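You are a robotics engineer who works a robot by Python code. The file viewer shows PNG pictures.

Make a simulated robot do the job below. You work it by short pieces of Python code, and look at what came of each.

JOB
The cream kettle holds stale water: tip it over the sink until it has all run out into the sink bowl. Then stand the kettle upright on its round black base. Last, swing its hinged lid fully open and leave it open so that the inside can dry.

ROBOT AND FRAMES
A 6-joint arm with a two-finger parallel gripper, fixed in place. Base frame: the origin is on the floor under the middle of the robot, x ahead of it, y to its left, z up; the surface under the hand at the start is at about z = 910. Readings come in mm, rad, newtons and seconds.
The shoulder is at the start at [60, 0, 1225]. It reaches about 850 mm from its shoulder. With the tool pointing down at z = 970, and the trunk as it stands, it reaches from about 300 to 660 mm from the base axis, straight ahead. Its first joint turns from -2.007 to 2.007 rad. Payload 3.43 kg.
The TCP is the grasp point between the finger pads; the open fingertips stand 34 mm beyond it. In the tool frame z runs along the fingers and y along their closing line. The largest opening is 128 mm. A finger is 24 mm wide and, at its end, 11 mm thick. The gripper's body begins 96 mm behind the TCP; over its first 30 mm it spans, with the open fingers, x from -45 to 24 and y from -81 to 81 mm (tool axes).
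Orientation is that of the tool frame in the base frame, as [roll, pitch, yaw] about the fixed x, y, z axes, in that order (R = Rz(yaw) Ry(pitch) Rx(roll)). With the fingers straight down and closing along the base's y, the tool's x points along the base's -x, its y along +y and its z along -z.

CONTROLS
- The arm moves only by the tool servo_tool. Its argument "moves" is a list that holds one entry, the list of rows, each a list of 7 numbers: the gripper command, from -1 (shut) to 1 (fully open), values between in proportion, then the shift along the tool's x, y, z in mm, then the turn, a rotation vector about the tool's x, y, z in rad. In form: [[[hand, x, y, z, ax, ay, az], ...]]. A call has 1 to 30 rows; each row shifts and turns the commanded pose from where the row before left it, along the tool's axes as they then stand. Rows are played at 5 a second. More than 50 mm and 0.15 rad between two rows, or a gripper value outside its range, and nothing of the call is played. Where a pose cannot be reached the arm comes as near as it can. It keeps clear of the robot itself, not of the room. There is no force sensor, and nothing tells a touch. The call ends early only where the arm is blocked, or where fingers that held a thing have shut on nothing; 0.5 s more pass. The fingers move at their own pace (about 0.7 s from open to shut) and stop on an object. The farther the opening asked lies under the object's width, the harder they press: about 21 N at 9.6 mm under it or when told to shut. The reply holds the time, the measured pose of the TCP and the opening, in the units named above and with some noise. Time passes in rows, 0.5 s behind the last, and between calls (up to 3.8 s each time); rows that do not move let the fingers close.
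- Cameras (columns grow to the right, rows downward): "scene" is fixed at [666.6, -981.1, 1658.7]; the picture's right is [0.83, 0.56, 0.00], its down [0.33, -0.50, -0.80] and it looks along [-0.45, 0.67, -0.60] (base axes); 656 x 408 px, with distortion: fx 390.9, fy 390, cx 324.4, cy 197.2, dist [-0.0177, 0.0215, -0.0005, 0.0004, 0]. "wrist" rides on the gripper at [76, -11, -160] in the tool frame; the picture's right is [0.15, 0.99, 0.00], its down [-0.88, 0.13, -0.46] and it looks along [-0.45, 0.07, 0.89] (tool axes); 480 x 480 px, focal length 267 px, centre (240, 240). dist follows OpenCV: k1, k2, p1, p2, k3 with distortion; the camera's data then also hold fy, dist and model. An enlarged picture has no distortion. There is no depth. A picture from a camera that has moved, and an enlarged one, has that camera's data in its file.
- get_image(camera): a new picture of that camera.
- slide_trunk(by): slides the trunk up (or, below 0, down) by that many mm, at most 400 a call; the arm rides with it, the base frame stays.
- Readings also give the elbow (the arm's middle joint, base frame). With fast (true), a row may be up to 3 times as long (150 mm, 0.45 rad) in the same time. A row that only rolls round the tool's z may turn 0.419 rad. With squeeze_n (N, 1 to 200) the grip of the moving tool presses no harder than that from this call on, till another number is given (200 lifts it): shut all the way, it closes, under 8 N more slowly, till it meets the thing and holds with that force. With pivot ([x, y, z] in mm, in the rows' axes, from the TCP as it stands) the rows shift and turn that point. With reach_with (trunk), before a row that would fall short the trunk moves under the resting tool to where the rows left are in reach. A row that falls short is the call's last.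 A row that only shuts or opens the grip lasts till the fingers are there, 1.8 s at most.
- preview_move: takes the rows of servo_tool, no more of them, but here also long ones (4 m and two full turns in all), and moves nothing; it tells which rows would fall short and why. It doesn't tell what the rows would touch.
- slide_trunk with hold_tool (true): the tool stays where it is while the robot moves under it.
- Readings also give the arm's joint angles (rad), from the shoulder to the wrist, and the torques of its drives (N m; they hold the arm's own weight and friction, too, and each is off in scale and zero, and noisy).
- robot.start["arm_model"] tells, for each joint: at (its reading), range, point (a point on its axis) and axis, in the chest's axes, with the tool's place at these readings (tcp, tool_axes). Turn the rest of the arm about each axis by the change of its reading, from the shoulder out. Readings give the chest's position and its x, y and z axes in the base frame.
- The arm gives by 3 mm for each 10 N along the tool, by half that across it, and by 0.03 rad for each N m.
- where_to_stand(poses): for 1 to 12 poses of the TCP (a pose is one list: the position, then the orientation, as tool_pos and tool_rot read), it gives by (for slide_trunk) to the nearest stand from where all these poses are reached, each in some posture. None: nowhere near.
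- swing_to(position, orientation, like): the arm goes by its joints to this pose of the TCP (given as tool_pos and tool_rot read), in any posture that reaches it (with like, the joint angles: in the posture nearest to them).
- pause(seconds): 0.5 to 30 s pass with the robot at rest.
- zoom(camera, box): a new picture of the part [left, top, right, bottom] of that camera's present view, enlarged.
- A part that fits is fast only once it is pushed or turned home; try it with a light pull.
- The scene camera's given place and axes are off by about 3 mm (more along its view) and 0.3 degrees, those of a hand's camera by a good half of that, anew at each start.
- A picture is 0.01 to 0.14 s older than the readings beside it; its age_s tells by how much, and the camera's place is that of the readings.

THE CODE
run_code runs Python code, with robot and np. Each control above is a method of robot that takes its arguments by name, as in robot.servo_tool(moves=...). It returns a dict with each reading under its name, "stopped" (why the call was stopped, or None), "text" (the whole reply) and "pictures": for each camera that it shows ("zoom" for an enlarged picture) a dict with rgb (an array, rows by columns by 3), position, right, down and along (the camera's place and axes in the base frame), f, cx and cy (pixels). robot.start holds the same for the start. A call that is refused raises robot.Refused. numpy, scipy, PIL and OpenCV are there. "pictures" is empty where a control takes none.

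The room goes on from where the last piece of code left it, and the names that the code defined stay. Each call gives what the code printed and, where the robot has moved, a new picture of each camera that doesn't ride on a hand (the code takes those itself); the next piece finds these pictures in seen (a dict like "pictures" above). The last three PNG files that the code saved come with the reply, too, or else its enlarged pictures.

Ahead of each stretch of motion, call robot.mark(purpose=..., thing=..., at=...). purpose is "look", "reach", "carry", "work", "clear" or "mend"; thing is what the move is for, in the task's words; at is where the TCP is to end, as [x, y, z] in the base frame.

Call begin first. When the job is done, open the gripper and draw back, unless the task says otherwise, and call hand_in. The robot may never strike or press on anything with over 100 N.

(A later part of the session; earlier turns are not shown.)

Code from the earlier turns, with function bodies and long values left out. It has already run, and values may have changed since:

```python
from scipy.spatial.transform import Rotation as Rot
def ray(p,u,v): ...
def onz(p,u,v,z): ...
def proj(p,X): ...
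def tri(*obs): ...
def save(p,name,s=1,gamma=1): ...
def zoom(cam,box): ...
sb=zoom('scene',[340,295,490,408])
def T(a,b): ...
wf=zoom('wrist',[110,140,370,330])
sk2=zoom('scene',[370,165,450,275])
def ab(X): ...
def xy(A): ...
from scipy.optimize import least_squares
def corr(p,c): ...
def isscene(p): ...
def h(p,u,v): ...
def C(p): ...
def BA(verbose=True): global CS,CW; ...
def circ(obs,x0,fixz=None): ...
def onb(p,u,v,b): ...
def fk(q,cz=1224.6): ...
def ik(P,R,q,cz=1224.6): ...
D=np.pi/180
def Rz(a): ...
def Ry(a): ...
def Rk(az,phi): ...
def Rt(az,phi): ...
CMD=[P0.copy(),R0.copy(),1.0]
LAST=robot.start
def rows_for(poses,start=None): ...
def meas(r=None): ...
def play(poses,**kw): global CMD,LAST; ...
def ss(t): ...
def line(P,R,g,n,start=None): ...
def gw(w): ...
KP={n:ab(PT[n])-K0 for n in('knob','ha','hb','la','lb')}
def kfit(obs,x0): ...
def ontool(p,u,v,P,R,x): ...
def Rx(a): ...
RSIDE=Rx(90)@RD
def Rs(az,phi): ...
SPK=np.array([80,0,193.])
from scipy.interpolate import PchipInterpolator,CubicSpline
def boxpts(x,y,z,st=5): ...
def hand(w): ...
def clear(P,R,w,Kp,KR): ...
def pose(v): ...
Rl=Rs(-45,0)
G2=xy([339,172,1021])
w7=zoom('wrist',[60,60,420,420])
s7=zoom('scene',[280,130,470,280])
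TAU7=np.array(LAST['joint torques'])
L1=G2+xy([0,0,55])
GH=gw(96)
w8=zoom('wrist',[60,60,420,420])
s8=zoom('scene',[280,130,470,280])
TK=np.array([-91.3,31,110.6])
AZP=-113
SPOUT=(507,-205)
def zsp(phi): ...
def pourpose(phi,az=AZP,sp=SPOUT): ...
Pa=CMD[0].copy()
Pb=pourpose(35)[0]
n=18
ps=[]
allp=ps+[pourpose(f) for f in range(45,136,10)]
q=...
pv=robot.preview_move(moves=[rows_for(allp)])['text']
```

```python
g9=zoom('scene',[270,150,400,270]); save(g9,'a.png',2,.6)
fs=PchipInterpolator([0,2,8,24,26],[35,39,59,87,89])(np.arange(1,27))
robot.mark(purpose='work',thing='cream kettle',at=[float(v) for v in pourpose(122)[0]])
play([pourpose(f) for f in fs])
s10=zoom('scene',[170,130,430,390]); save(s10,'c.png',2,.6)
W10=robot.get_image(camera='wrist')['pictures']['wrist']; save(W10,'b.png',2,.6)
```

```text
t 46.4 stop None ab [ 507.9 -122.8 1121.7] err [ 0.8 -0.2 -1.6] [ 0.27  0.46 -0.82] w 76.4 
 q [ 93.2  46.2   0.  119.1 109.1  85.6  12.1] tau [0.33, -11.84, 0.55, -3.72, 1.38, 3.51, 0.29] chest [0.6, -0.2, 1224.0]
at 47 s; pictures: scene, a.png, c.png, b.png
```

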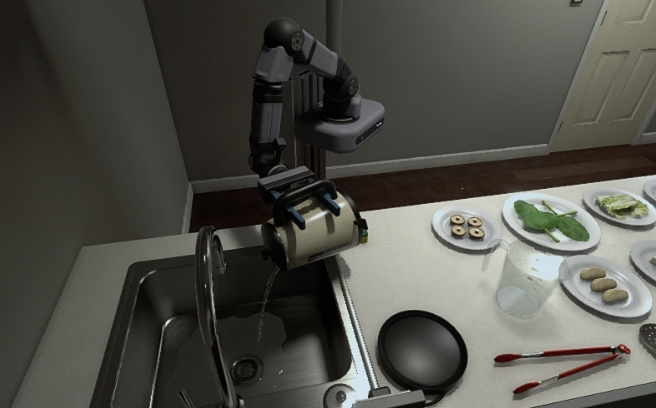

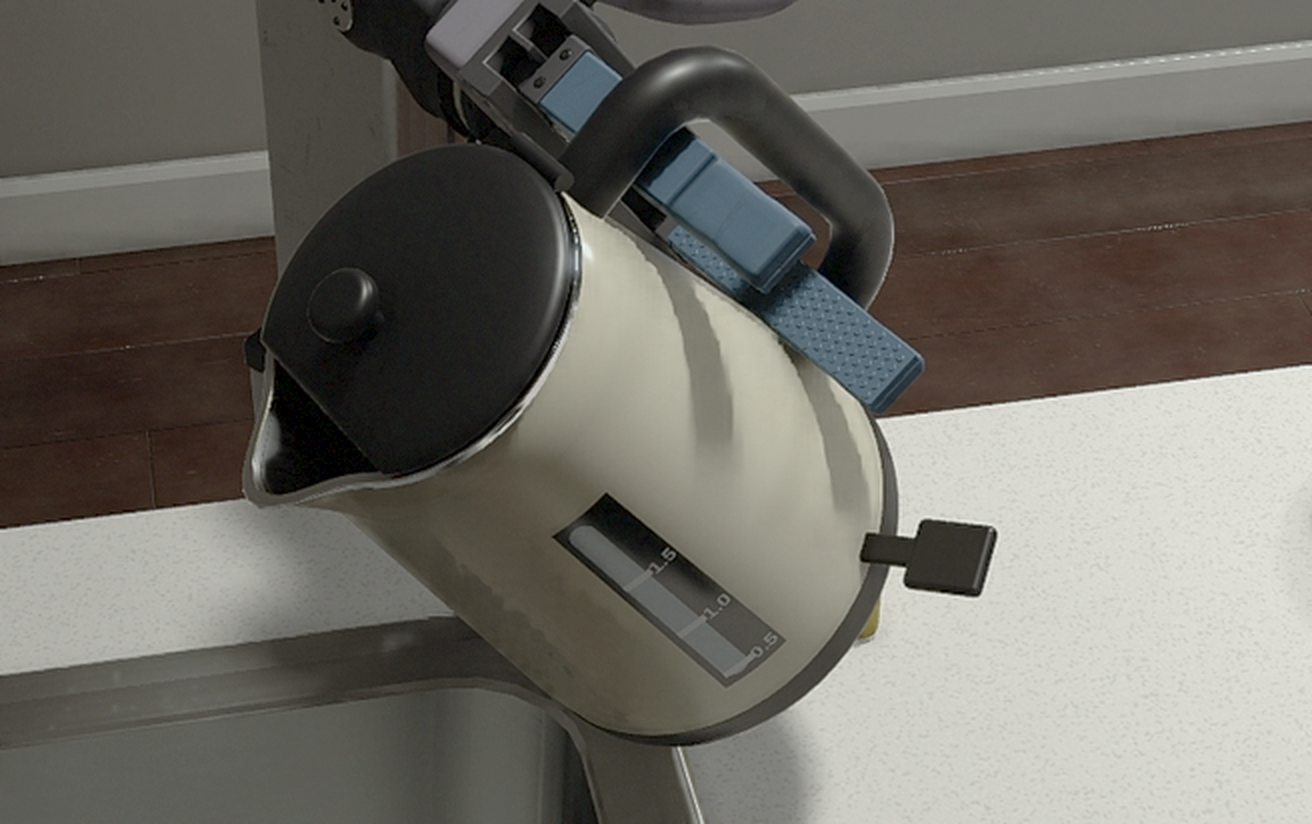

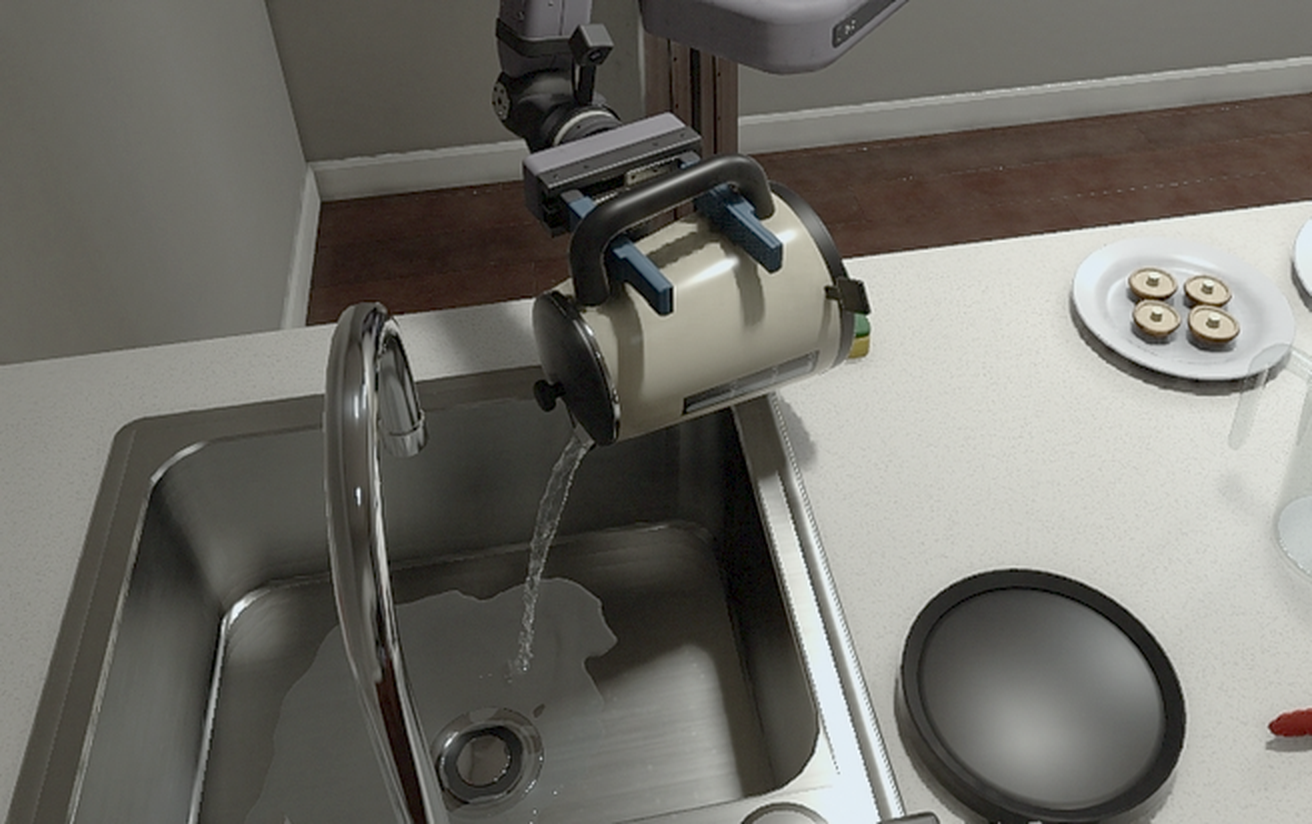

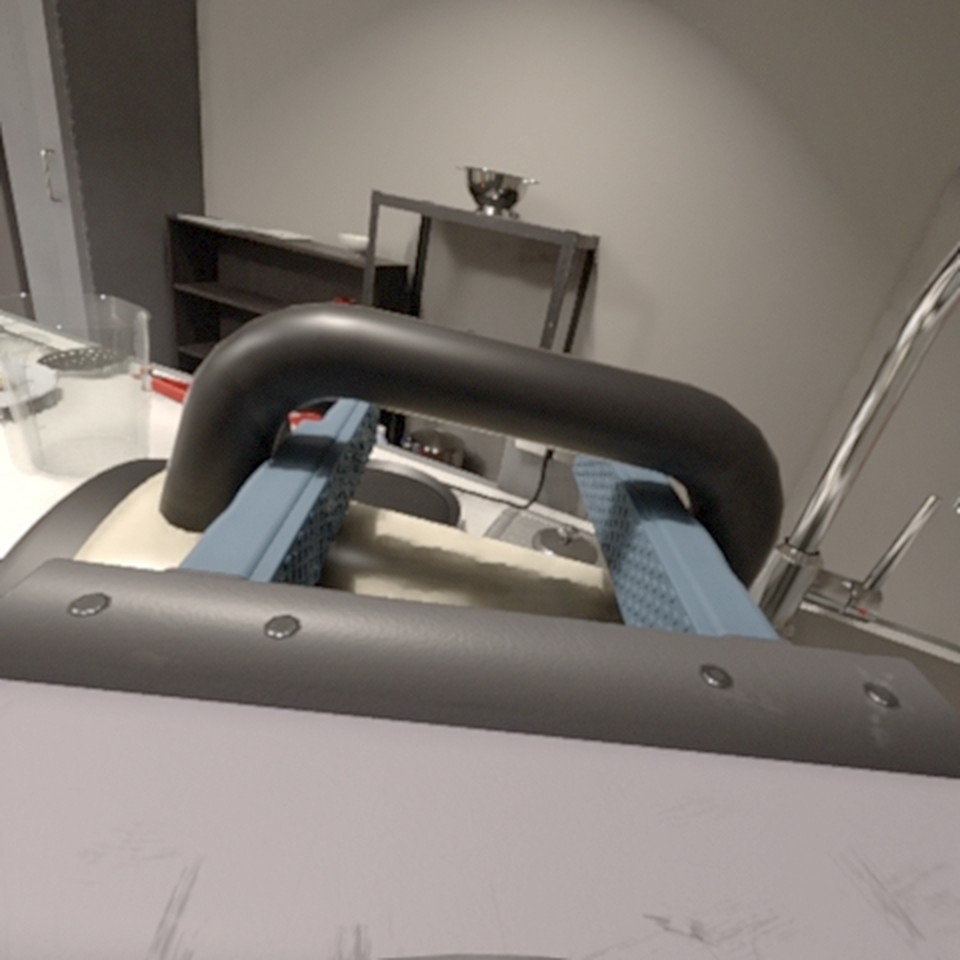

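```python
fs=[89+33*ss(t) for t in np.arange(1,16)/15]
robot.mark(purpose='work',thing='cream kettle',at=[float(v) for v in pourpose(122)[0]])
play([pourpose(f) for f in fs])
s11=zoom('scene',[170,150,400,380]); save(s11,'a.png',2,.6)
LAST=robot.pause(seconds=2); print(LAST['joint torques'],LAST['gripper_width'])
s12=zoom('scene',[170,150,400,380]); save(s12,'c.png',2,.6)
W12=robot.get_image(camera='wrist')['pictures']['wrist']; save(W12,'b.png',2,.6)
```

```text
t 50.4 stop None ab [ 548.6 -224.1 1129.4] err [ 1.4 -2.2 -1.1] [ 0.11  0.38 -1.07] w 77.8 
 q [ 97.8  54.7   0.   93.8 103.3  82.5  61.5] tau [-0.14, -13.44, 0.99, -6.13, 2.4, 2.74, 0.49] chest [0.4, -0.2, 1224.0]
[0.48, -13.55, 0.77, -5.82, 2.39, 2.64, 0.46] 77.8
at 54 s; pictures: scene, a.png, c.png, b.png
```

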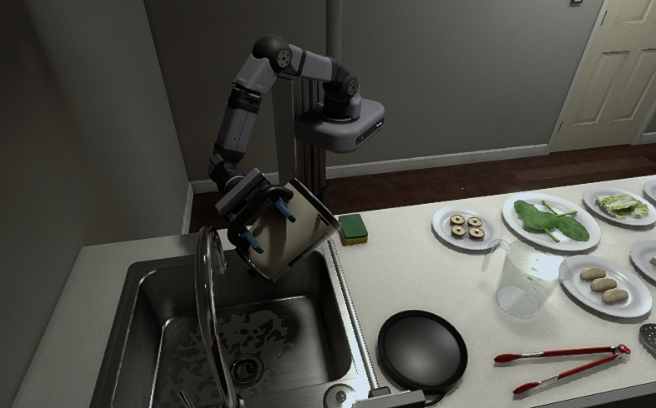

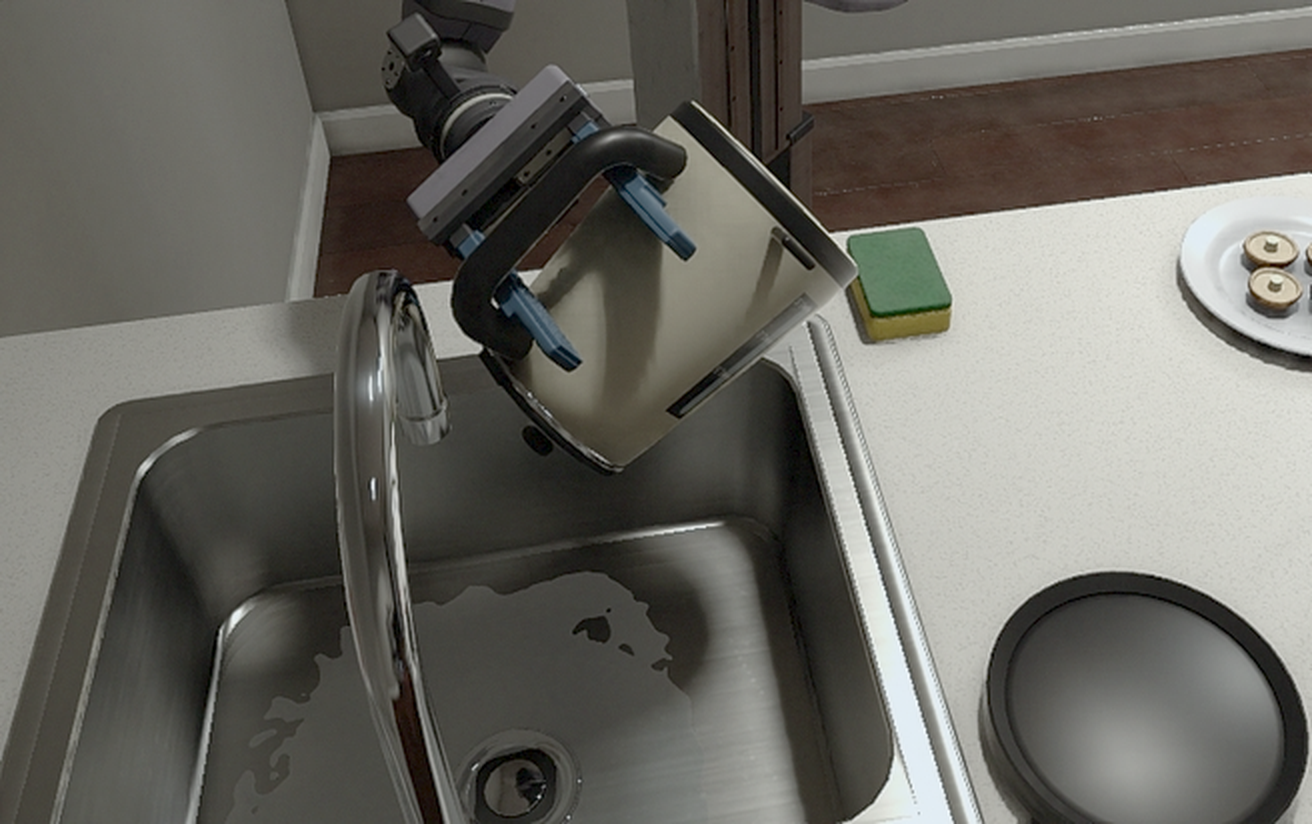

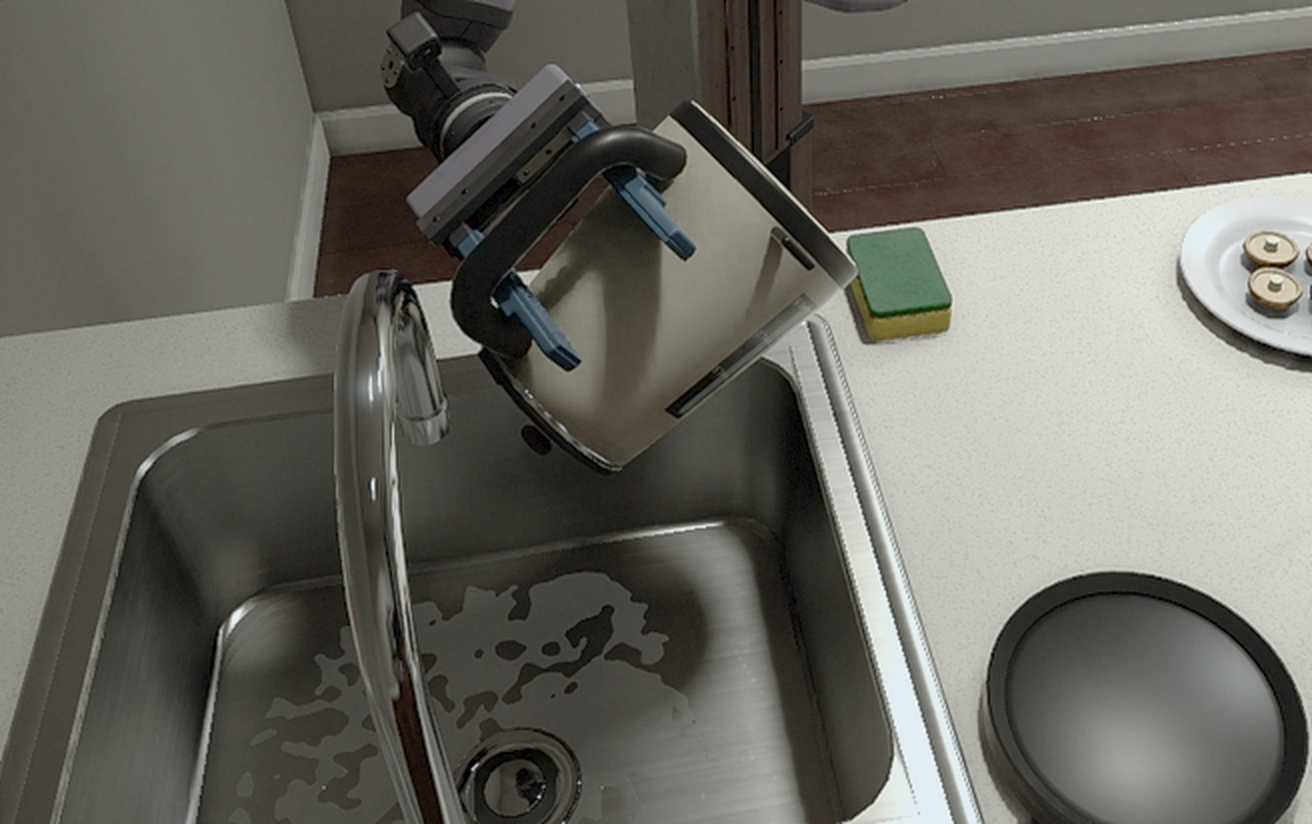

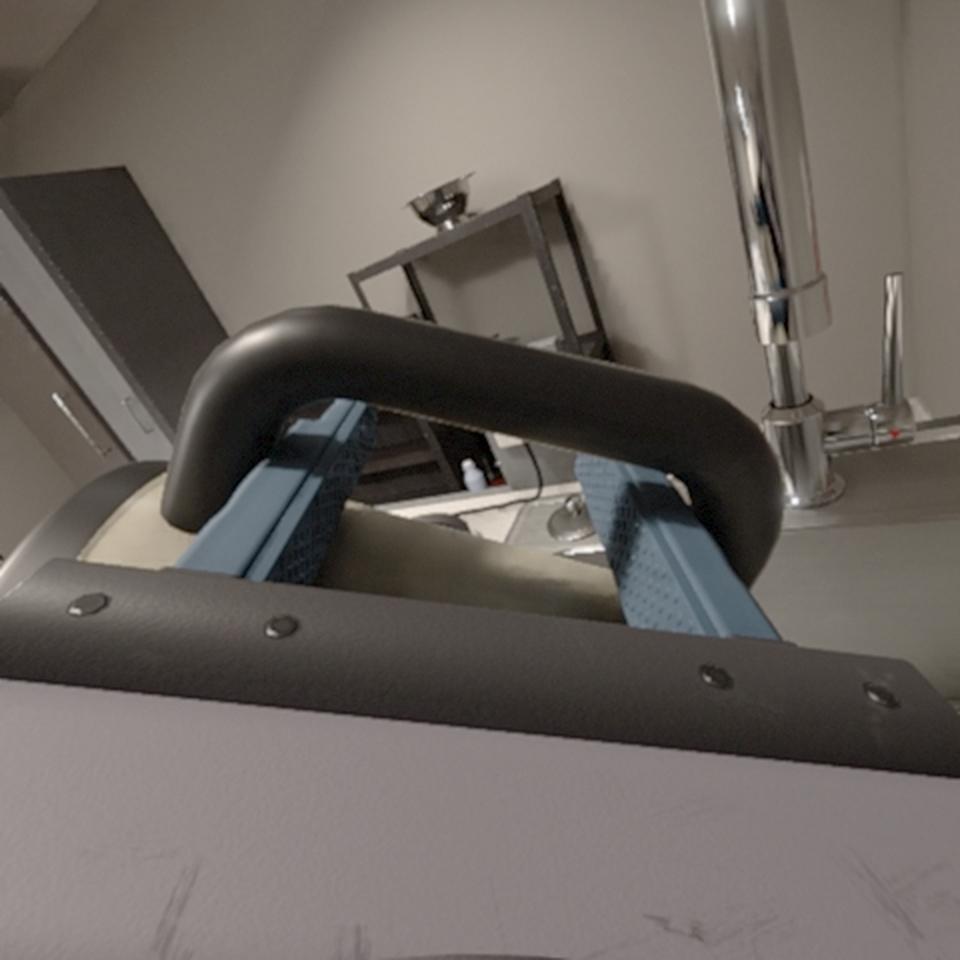

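```python
BASE=np.array([756.4,57.3,921.5]); AZB=-100
PH=ab(xy(BASE+[0,0,28])+Rk(AZB,0)@TK); Pa=ab(CMD[0]); print(PH)
kt=[0,8,14,20,28]
kv=np.array([[*Pa,AZP,122],[545,-160,1138,AZP+1,88],[580,-62,1156,-108,52],[660,68,1120,-103,19],[*PH,AZB,-2]],float)
f=CubicSpline(kt,kv,bc_type='clamped')
ps=[(xy(f(t)[:3]),Rs(*f(t)[3:]),GH) for t in range(1,29)]
for t in range(2,29,2):
    v=f(t);Kp=xy(v[:3])-Rk(v[3],v[4]+2)@TK
    print(t,v.round(),'spout',ab(Kp+Rk(v[3],v[4]+2)@SPK).round(),'edge',ab(Kp+Rk(v[3],v[4]+2)@[78,0,0]).round())
rw=np.array(rows_for(ps));print(np.linalg.norm(rw[:,1:4],axis=1).max(),np.linalg.norm(rw[:,4:],axis=1).max())
print('tong tip',ab(onz(C(sb),1228/2,470/2,918)).round(),'jug handle',ab(tri((C(wf),462/2,545/2),(C(sk2),1212/2,795/2))[0]).round())
pv=robot.preview_move(moves=[rows_for(ps)])['text'];print(pv)
sb2=zoom('scene',[340,220,520,408]);save(sb2,'a.png',2,.6)
if pv.startswith('every row'):
    robot.mark(purpose='carry',thing='cream kettle',at=[float(v) for v in xy(PH-[0,0,28])])
    play(ps)
    w13=zoom('wrist',[60,60,420,420]); save(w13,'b.png',2,.6)
    s13=zoom('scene',[340,220,520,408]); save(s13,'c.png',2,.6)
```

```text
[ 729.42618473  149.86945117 1060.1       ]
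2 [ 546. -217. 1130. -113.  119.] spout [ 511. -212.  941.] edge [ 449.  -60. 1042.]
4 [ 544. -204. 1131. -113.  111.] spout [ 519. -223.  941.] edge [ 452.  -60. 1019.]
6 [ 543. -184. 1133. -113.  100.] spout [ 531. -237.  948.] edge [460. -63. 991.]
8 [ 545. -160. 1138. -112.   88.] spout [ 549. -248.  967.] edge [473. -70. 969.]
10 [ 551. -132. 1146. -111.   76.] spout [ 570. -251.  996.] edge [493. -79. 957.]
12 [ 562. -100. 1153. -110.   64.] spout [ 597. -244. 1031.] edge [521. -84. 954.]
14 [ 580.  -62. 1156. -108.   52.] spout [ 628. -225. 1066.] edge [557. -85. 954.]
16 [ 604.  -19. 1150. -106.   40.] spout [ 664. -193. 1096.] edge [601. -78. 955.]
18 [ 631.   26. 1138. -105.   29.] spout [ 701. -153. 1120.] edge [649. -65. 956.]
20 [ 660.   68. 1120. -103.   19.] spout [ 734. -109. 1136.] edge [696. -49. 956.]
22 [ 687.  103. 1100. -102.   10.] spout [ 762.  -69. 1143.] edge [738. -33. 955.]
24 [ 709.  128. 1080. -101.    4.] spout [ 784.  -37. 1145.] edge [772. -19. 953.]
26 [ 724.  144. 1066. -100.   -0.] spout [ 797.  -16. 1144.] edge [793. -10. 951.]
28 [ 729.  150. 1060. -100.   -2.] spout [ 802.   -8. 1142.] edge [801.  -7. 949.]
27.41030661765348 0.1083890501733449
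tong tip [807. 193. 918.] jug handle [600. 282. 938.]
every row is in reach
t 61.5 stop None ab [ 732.   149.9 1057.3] err [ 2.6  0.  -2.8] [-0.39 -0.02  1.08] w 77.0 
 q [ 49.4  69.9   0.   77.7 136.   65.9 -69. ] tau [0.74, -16.64, 0.76, -8.68, 1.23, 2.82, -0.33] chest [0.9, -0.2, 1224.0]
at 62 s; pictures: scene, a.png, b.png, c.png
```

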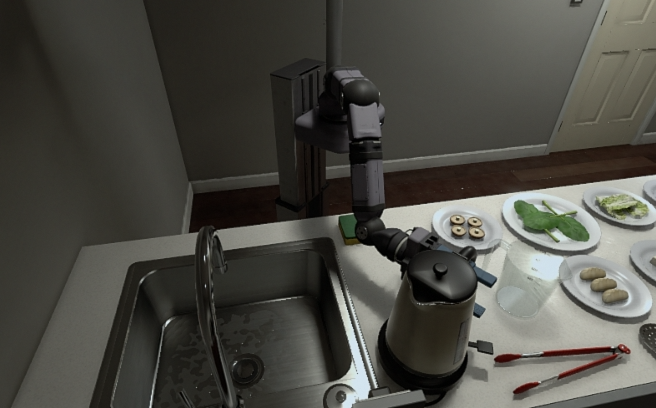

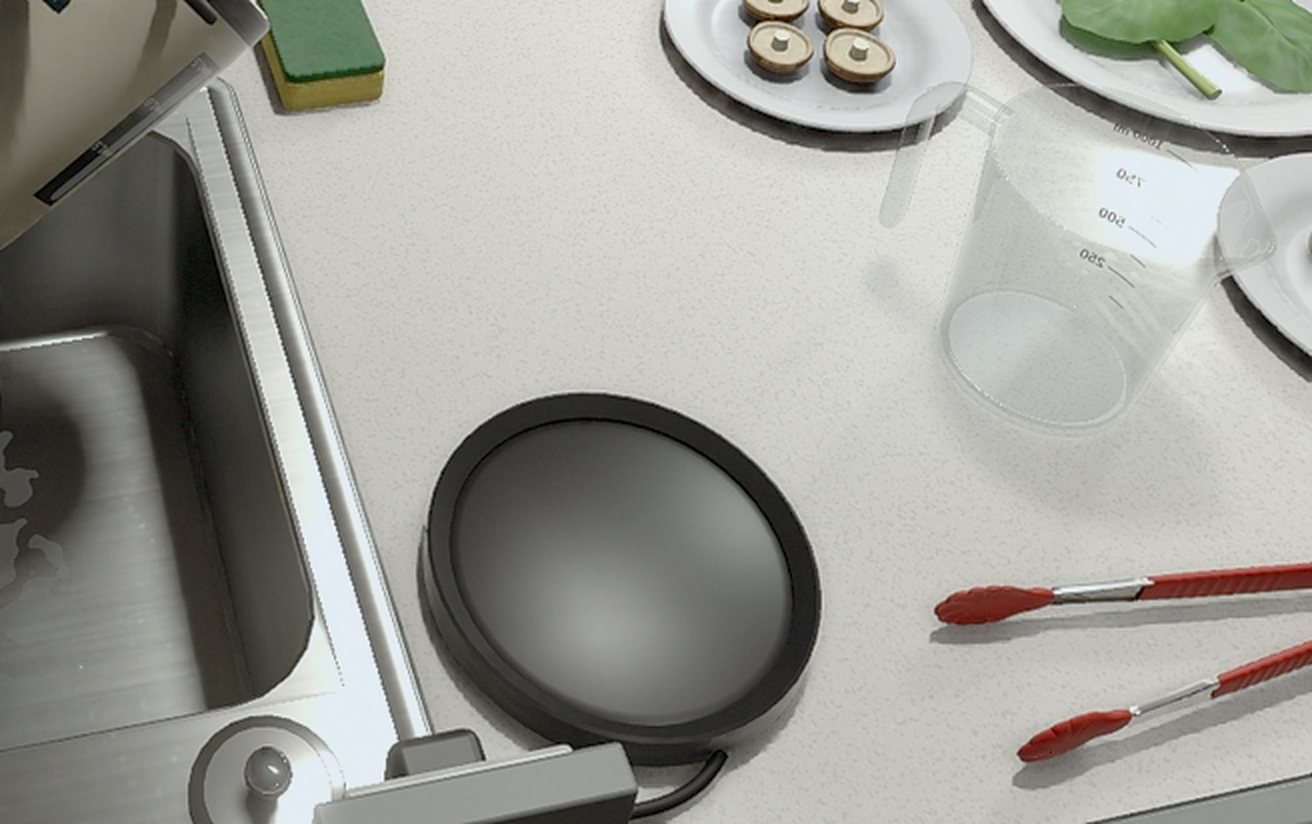

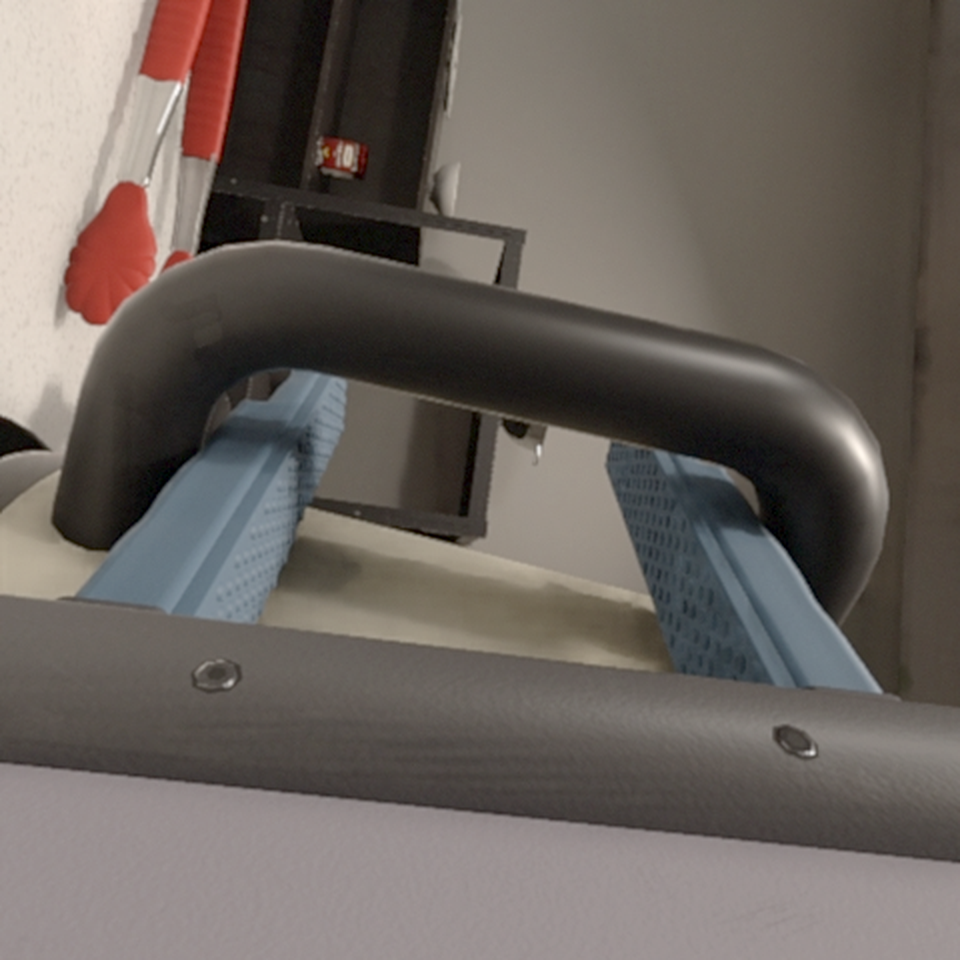

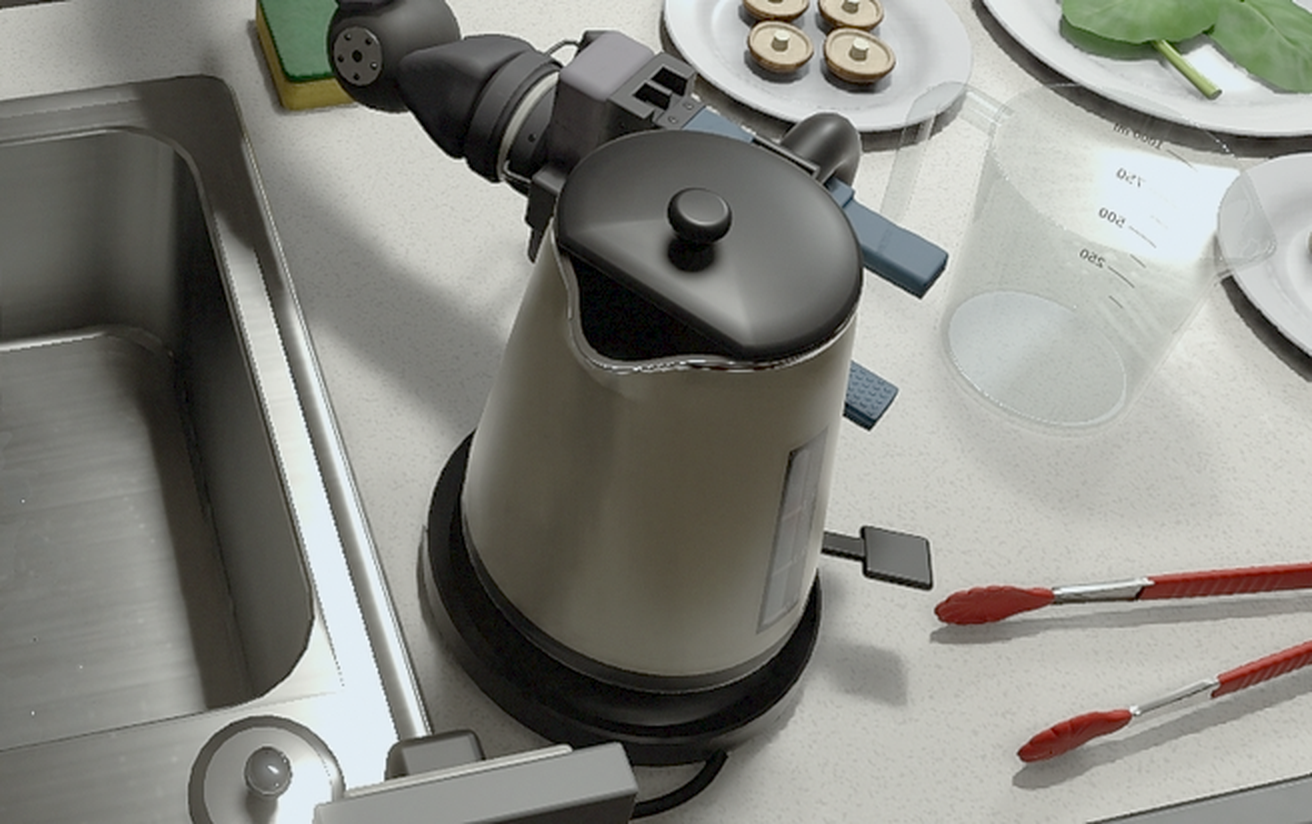

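```python
P13,R13=meas()
print('tong tip',ab(tri((C(w13),92/2,322/2),(C(sb),1228/2,470/2))[0]).round(1),'top',ab(tri((C(w13),156/2,248/2),(C(s13),995/2,588/2))[0]).round(1))
Rab=Rz(45)
def kfit2(obs,rims,x0,prior=None):
    def r(x):
        R=Rot.from_euler('xyz',x[3:]*D).as_matrix(); out=[]
        for n,(p,u,v) in obs:
            X=xy(x[:3]+R@KP[n]); out+=list((proj(C(p),X)[0]-[u,v])*np.linalg.norm(X-p['position'])/p['f'])
        for (p,u,v),zz,rr in rims:
            o,d=ray(C(p),u,v);o=R.T@(ab(o)-x[:3]);d=R.T@ab(d);out.append(np.linalg.norm((o+d*(zz-o[2])/d[2])[:2])-rr)
        if prior is not None: out.append((x[2]-prior)/1.5)
        return out
    s=least_squares(r,x0);return s.x.round(1),np.round(s.fun,1)
kin=ab(P13-R13@RSIDE.T@Ry(1.3)@TK);print('kin',kin)
ob13=[('knob',h(s13,704,206)),('ha',h(s13,756,142)),('hb',h(s13,819,171)),('la',h(s13,557,240)),('lb',h(s13,745,359))]
rim13=[(h(s13,*q),13,78.2) for q in [(468,520),(500,590),(570,646),(680,676),(760,655),(805,606)]]
print(kfit2(ob13,rim13,np.r_[BASE+[0,0,26],0,0,-55]))
kx,_=kfit2(ob13,rim13,np.r_[BASE+[0,0,26],0,0,-55],kin[2]);print(kx)
print('lever',[ab(onz(C(s13),u/2,v/2,kx[2]+22)).round() for u,v in [(928,537),(932,588),(864,527)]])
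for q in [(-12,49.5,34),(12,49.5,34),(12,-39.5,34),(-12,-39.5,34)]: print(q,(proj(C(s13),P13+R13@np.array(q))*2).round())
```

```text
tong tip [809.5 191.2 923.4] top [810.4 219.6 937.5]
kin [759.15072582  58.37452262 945.88369134]
(array([759.2,  58.9, 949.6,   0.6,  -0.5, -55.8]), array([-1. , -0.4,  0.4, -1.7, -0. ,  0.9,  1.7,  1. , -0.6, -0.2,  0.1,  0.4, -1. , -0.2,  0.2,  0.4]))
[758.   59.9 946.8   0.8  -0.8 -55.8]
lever [array([799., 180., 969.]), array([822., 168., 969.]), array([789., 154., 969.])]
(-12, 49.5, 34) [[928. 283.]]
(12, 49.5, 34) [[953. 251.]]
(12, -39.5, 34) [[901. 386.]]
(-12, -39.5, 34) [[876. 418.]]
at 62 s; pictures: none, as the robot has not moved
```

```python
PD=CMD[0]+xy([-1.5,-1.8,-27.5])
robot.mark(purpose='carry',thing='cream kettle',at=[float(v) for v in PD])
play(line(PD,Rs(AZB,-1.2),GH,7))
w14=zoom('wrist',[60,60,420,420]); save(w14,'b.png',2,.6)
s14=zoom('scene',[340,220,520,408]); save(s14,'c.png',2,.5)
```

```text
t 63.5 stop None ab [ 729.7  147.7 1036.7] err [ 1.7 -0.4  4.1] [-0.16  0.1   0.34] w 76.5 
 q [ 49.6  73.4   0.   75.2 135.8  66.5 -69.6] tau [1.17, -11.31, 0.71, -4.44, 0.82, 0.66, -0.2] chest [-0.2, -0.0, 1224.1]
at 64 s; pictures: scene, b.png, c.png
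```

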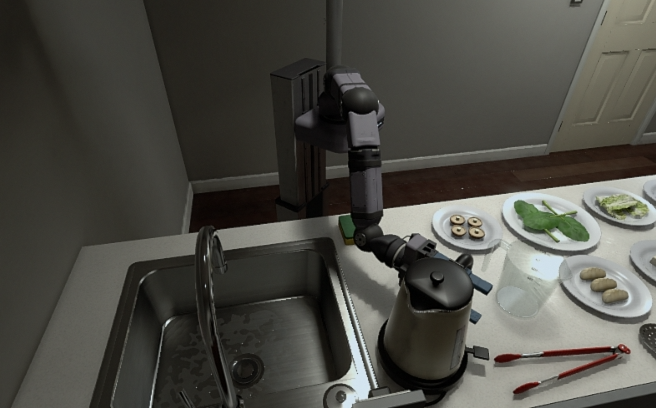

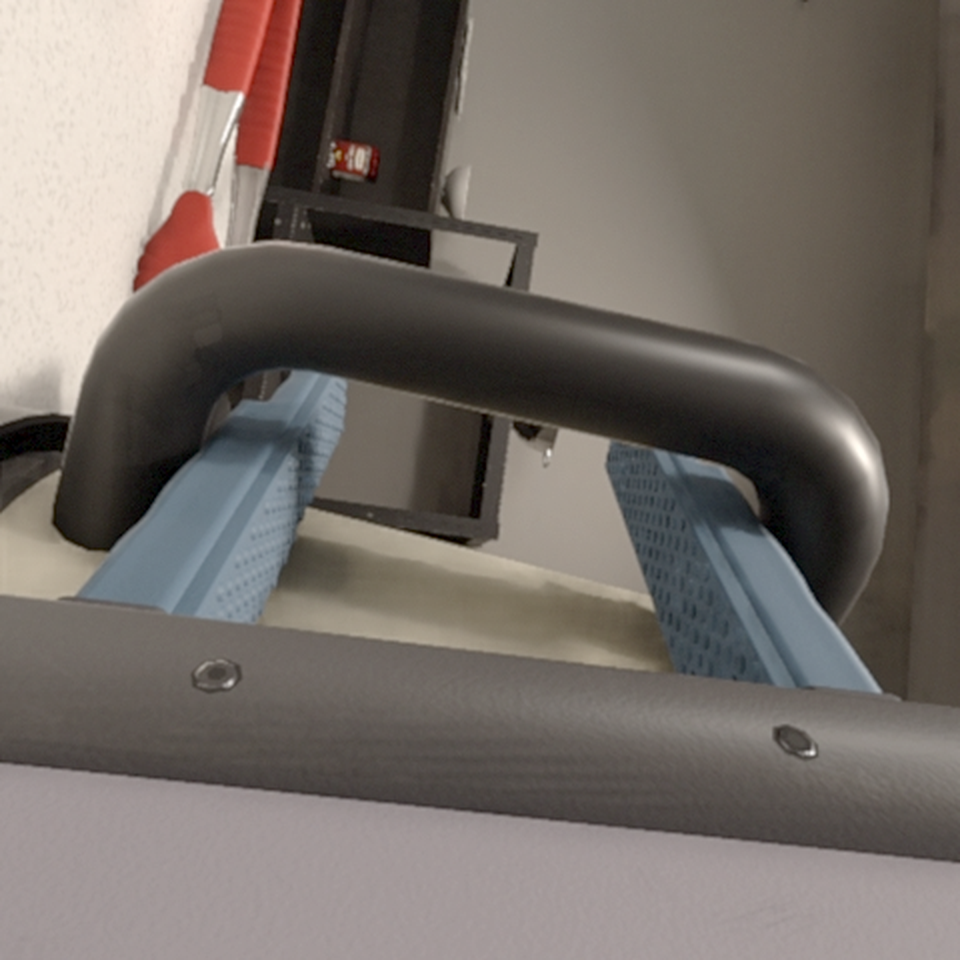

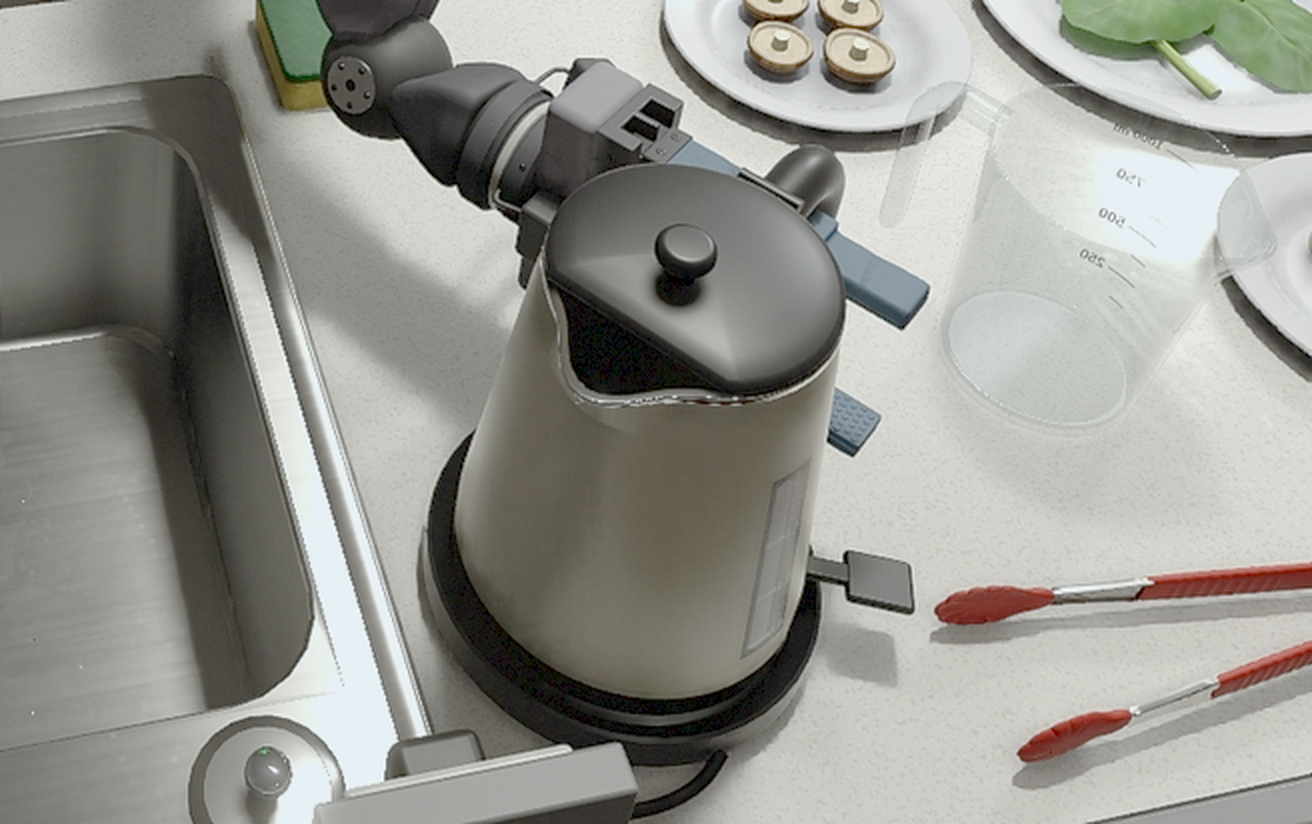

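```python
P14,R14=meas(); kin=ab(P14-R14@RSIDE.T@Ry(1.3)@TK);print('kin',kin)
ob14=[('knob',h(s14,690,242)),('ha',h(s14,741,174)),('hb',h(s14,803,204)),('la',h(s14,548,273)),('lb',h(s14,731,393))]
rim14=[(h(s14,*q),13,78.2) for q in [(457,540),(490,612),(560,669),(670,698),(750,676),(792,626)]]
print(kfit2(ob14,rim14,np.r_[BASE,0,0,-55],kin[2]))
def zavg(cam,box,n=4):
    L=[zoom(cam,box) for i in range(n)];p=dict(L[-1]);p['rgb']=np.mean([l['rgb'] for l in L],0);return p
f14=zavg('scene',[370,325,480,400]); save(f14,'a.png',2,.4)
g14=zavg('wrist',[0,190,110,300]); save(g14,'b.png',2,.4)
save(sb,'c.png',2,.35)
```

```text
kin [756.5660229   56.07025358 925.31500931]
(array([756.4,  58. , 926.2,   0.5,  -0.8, -55.3]), array([-0.7, -0.7,  0.4, -0.9, -0.3,  1.2,  1.5,  1.4, -0.6, -0.8,  1.1,  0.4, -1.1, -0.4,  0.7,  0.8,  0.6]))
at 66 s; pictures: a.png, b.png, c.png
```

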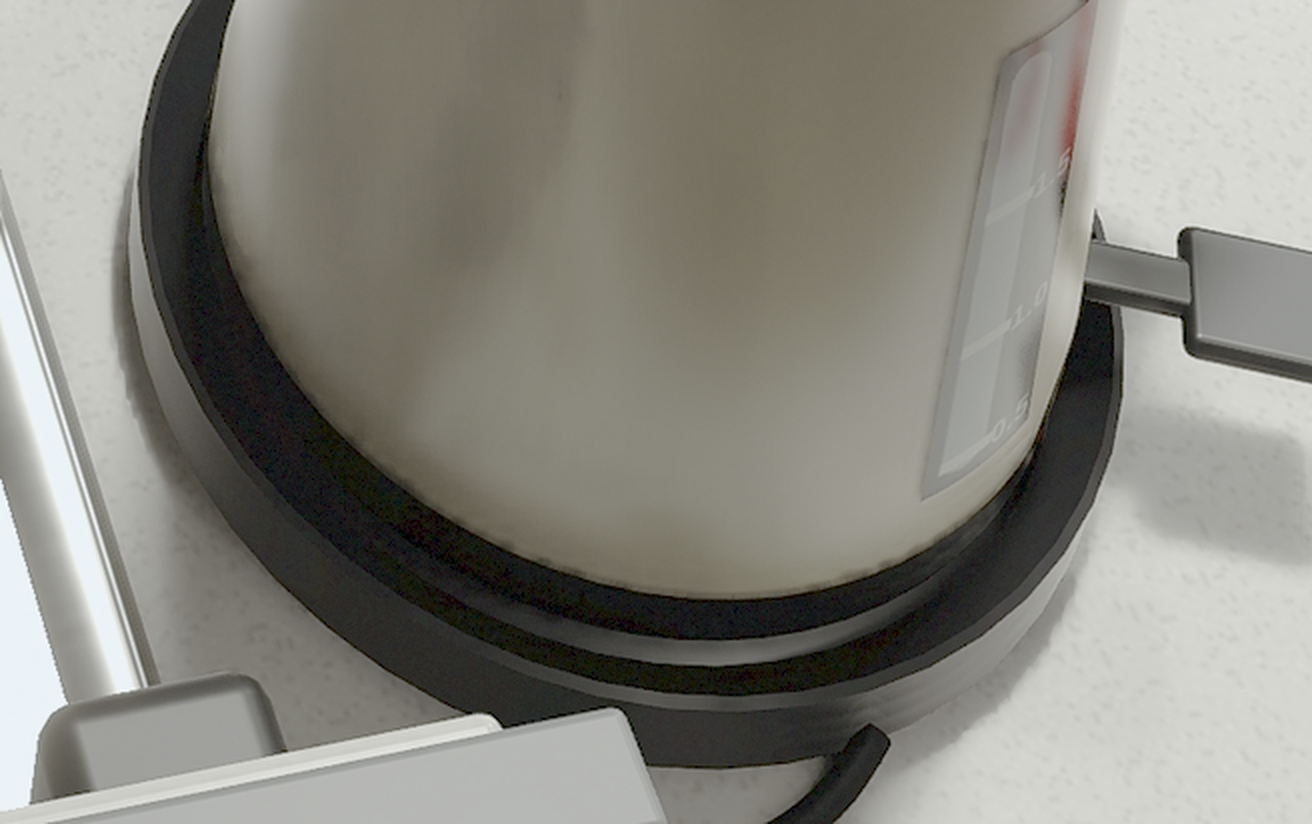

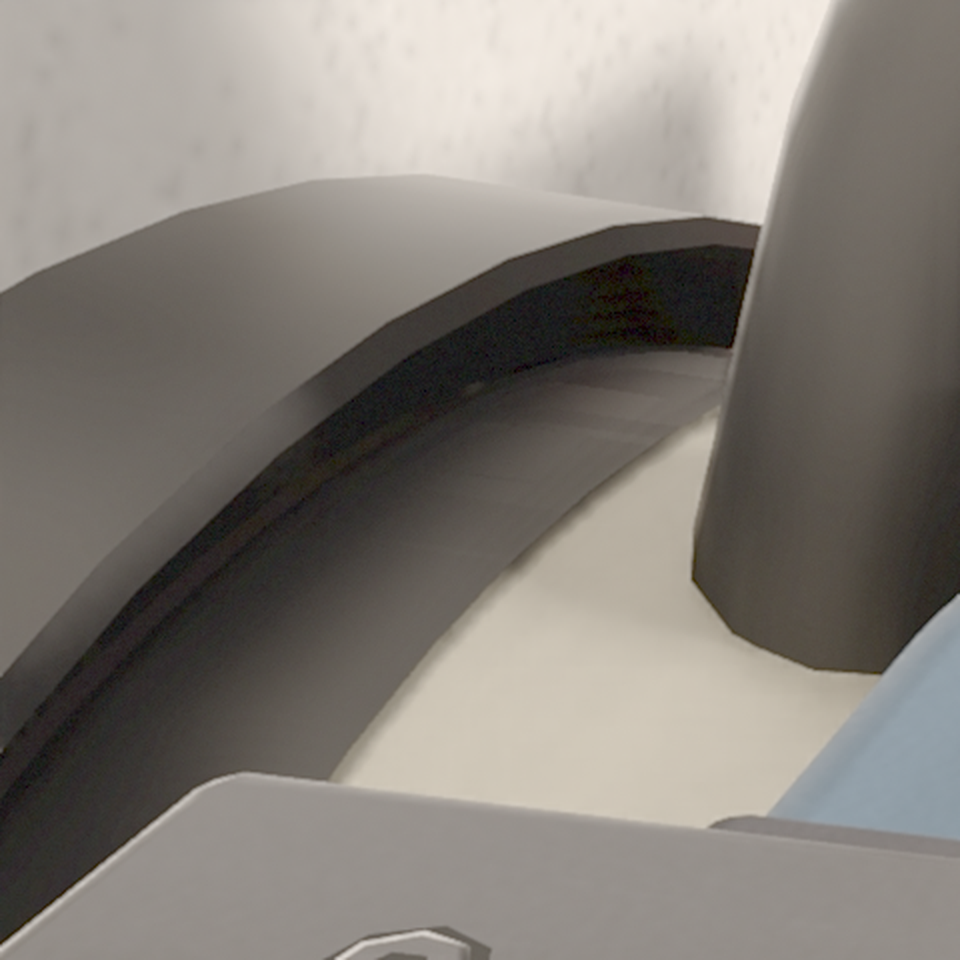

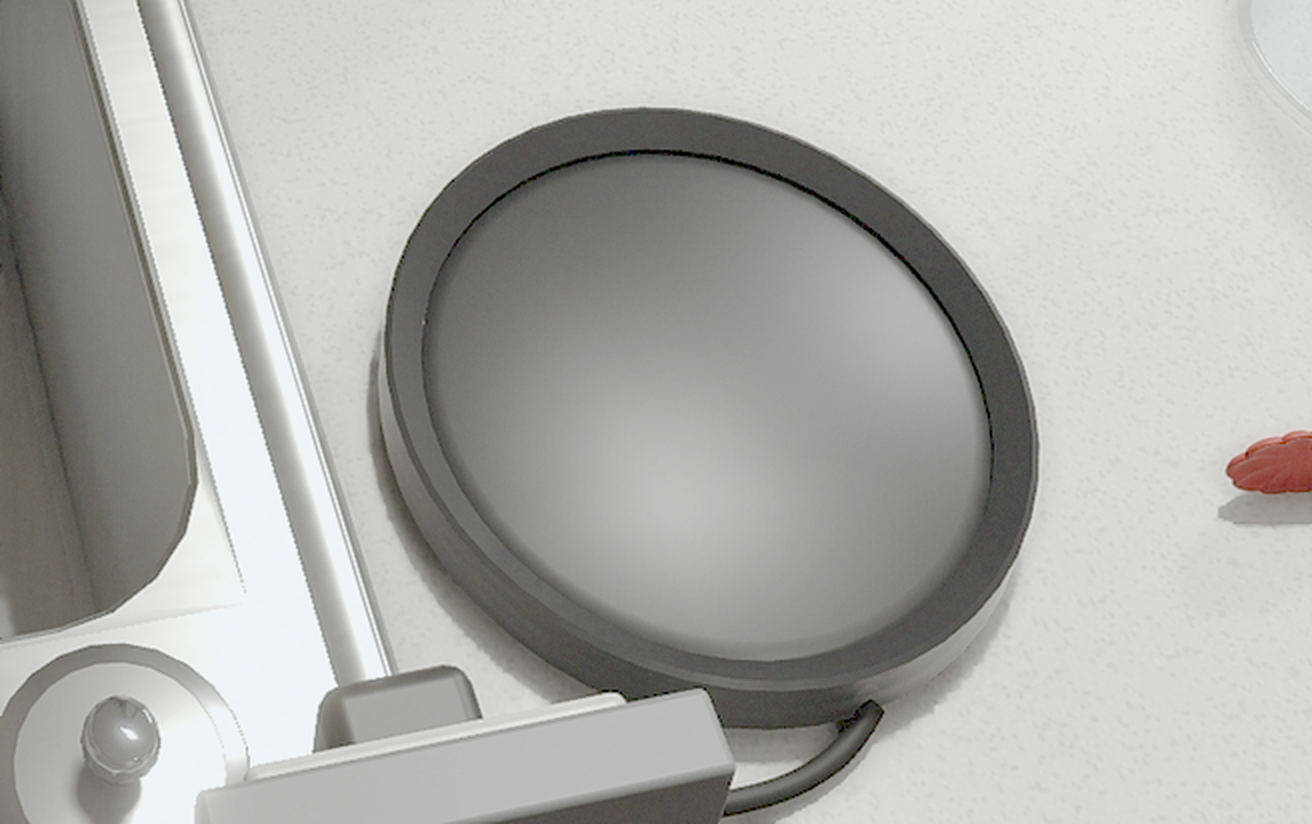

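```python
RK=Rz(AZB); PR=CMD[0]+RK@np.array([-2.5,0,2.0])
robot.mark(purpose='clear',thing='cream kettle',at=[float(v) for v in PR])
play([(CMD[0],CMD[1],gw(78)),(CMD[0],CMD[1],gw(70))]+line(PR,Rs(AZB,0),gw(46),3,start=[CMD[0],CMD[1],gw(70)]))
f15=zavg('scene',[370,325,480,400]); save(f15,'a.png',2,.4)
w15=zoom('wrist',[0,30,420,450]); save(w15,'b.png',2,.5)
s15=zoom('scene',[340,220,520,408]); save(s15,'c.png',2,.5)
```

```text
t 67.9 stop None ab [ 726.2  149.1 1036.6] err [-0.3 -1.1  2. ] [ 0.07  0.16 -0.4 ] w 45.9 
 q [ 49.5  73.2   0.   75.9 136.1  66.6 -69.4] tau [0.14, -12.68, 0.69, -4.61, 0.72, 1.18, 0.08] chest [-0.4, -0.2, 1223.9]
at 68 s; pictures: scene, a.png, b.png, c.png
```

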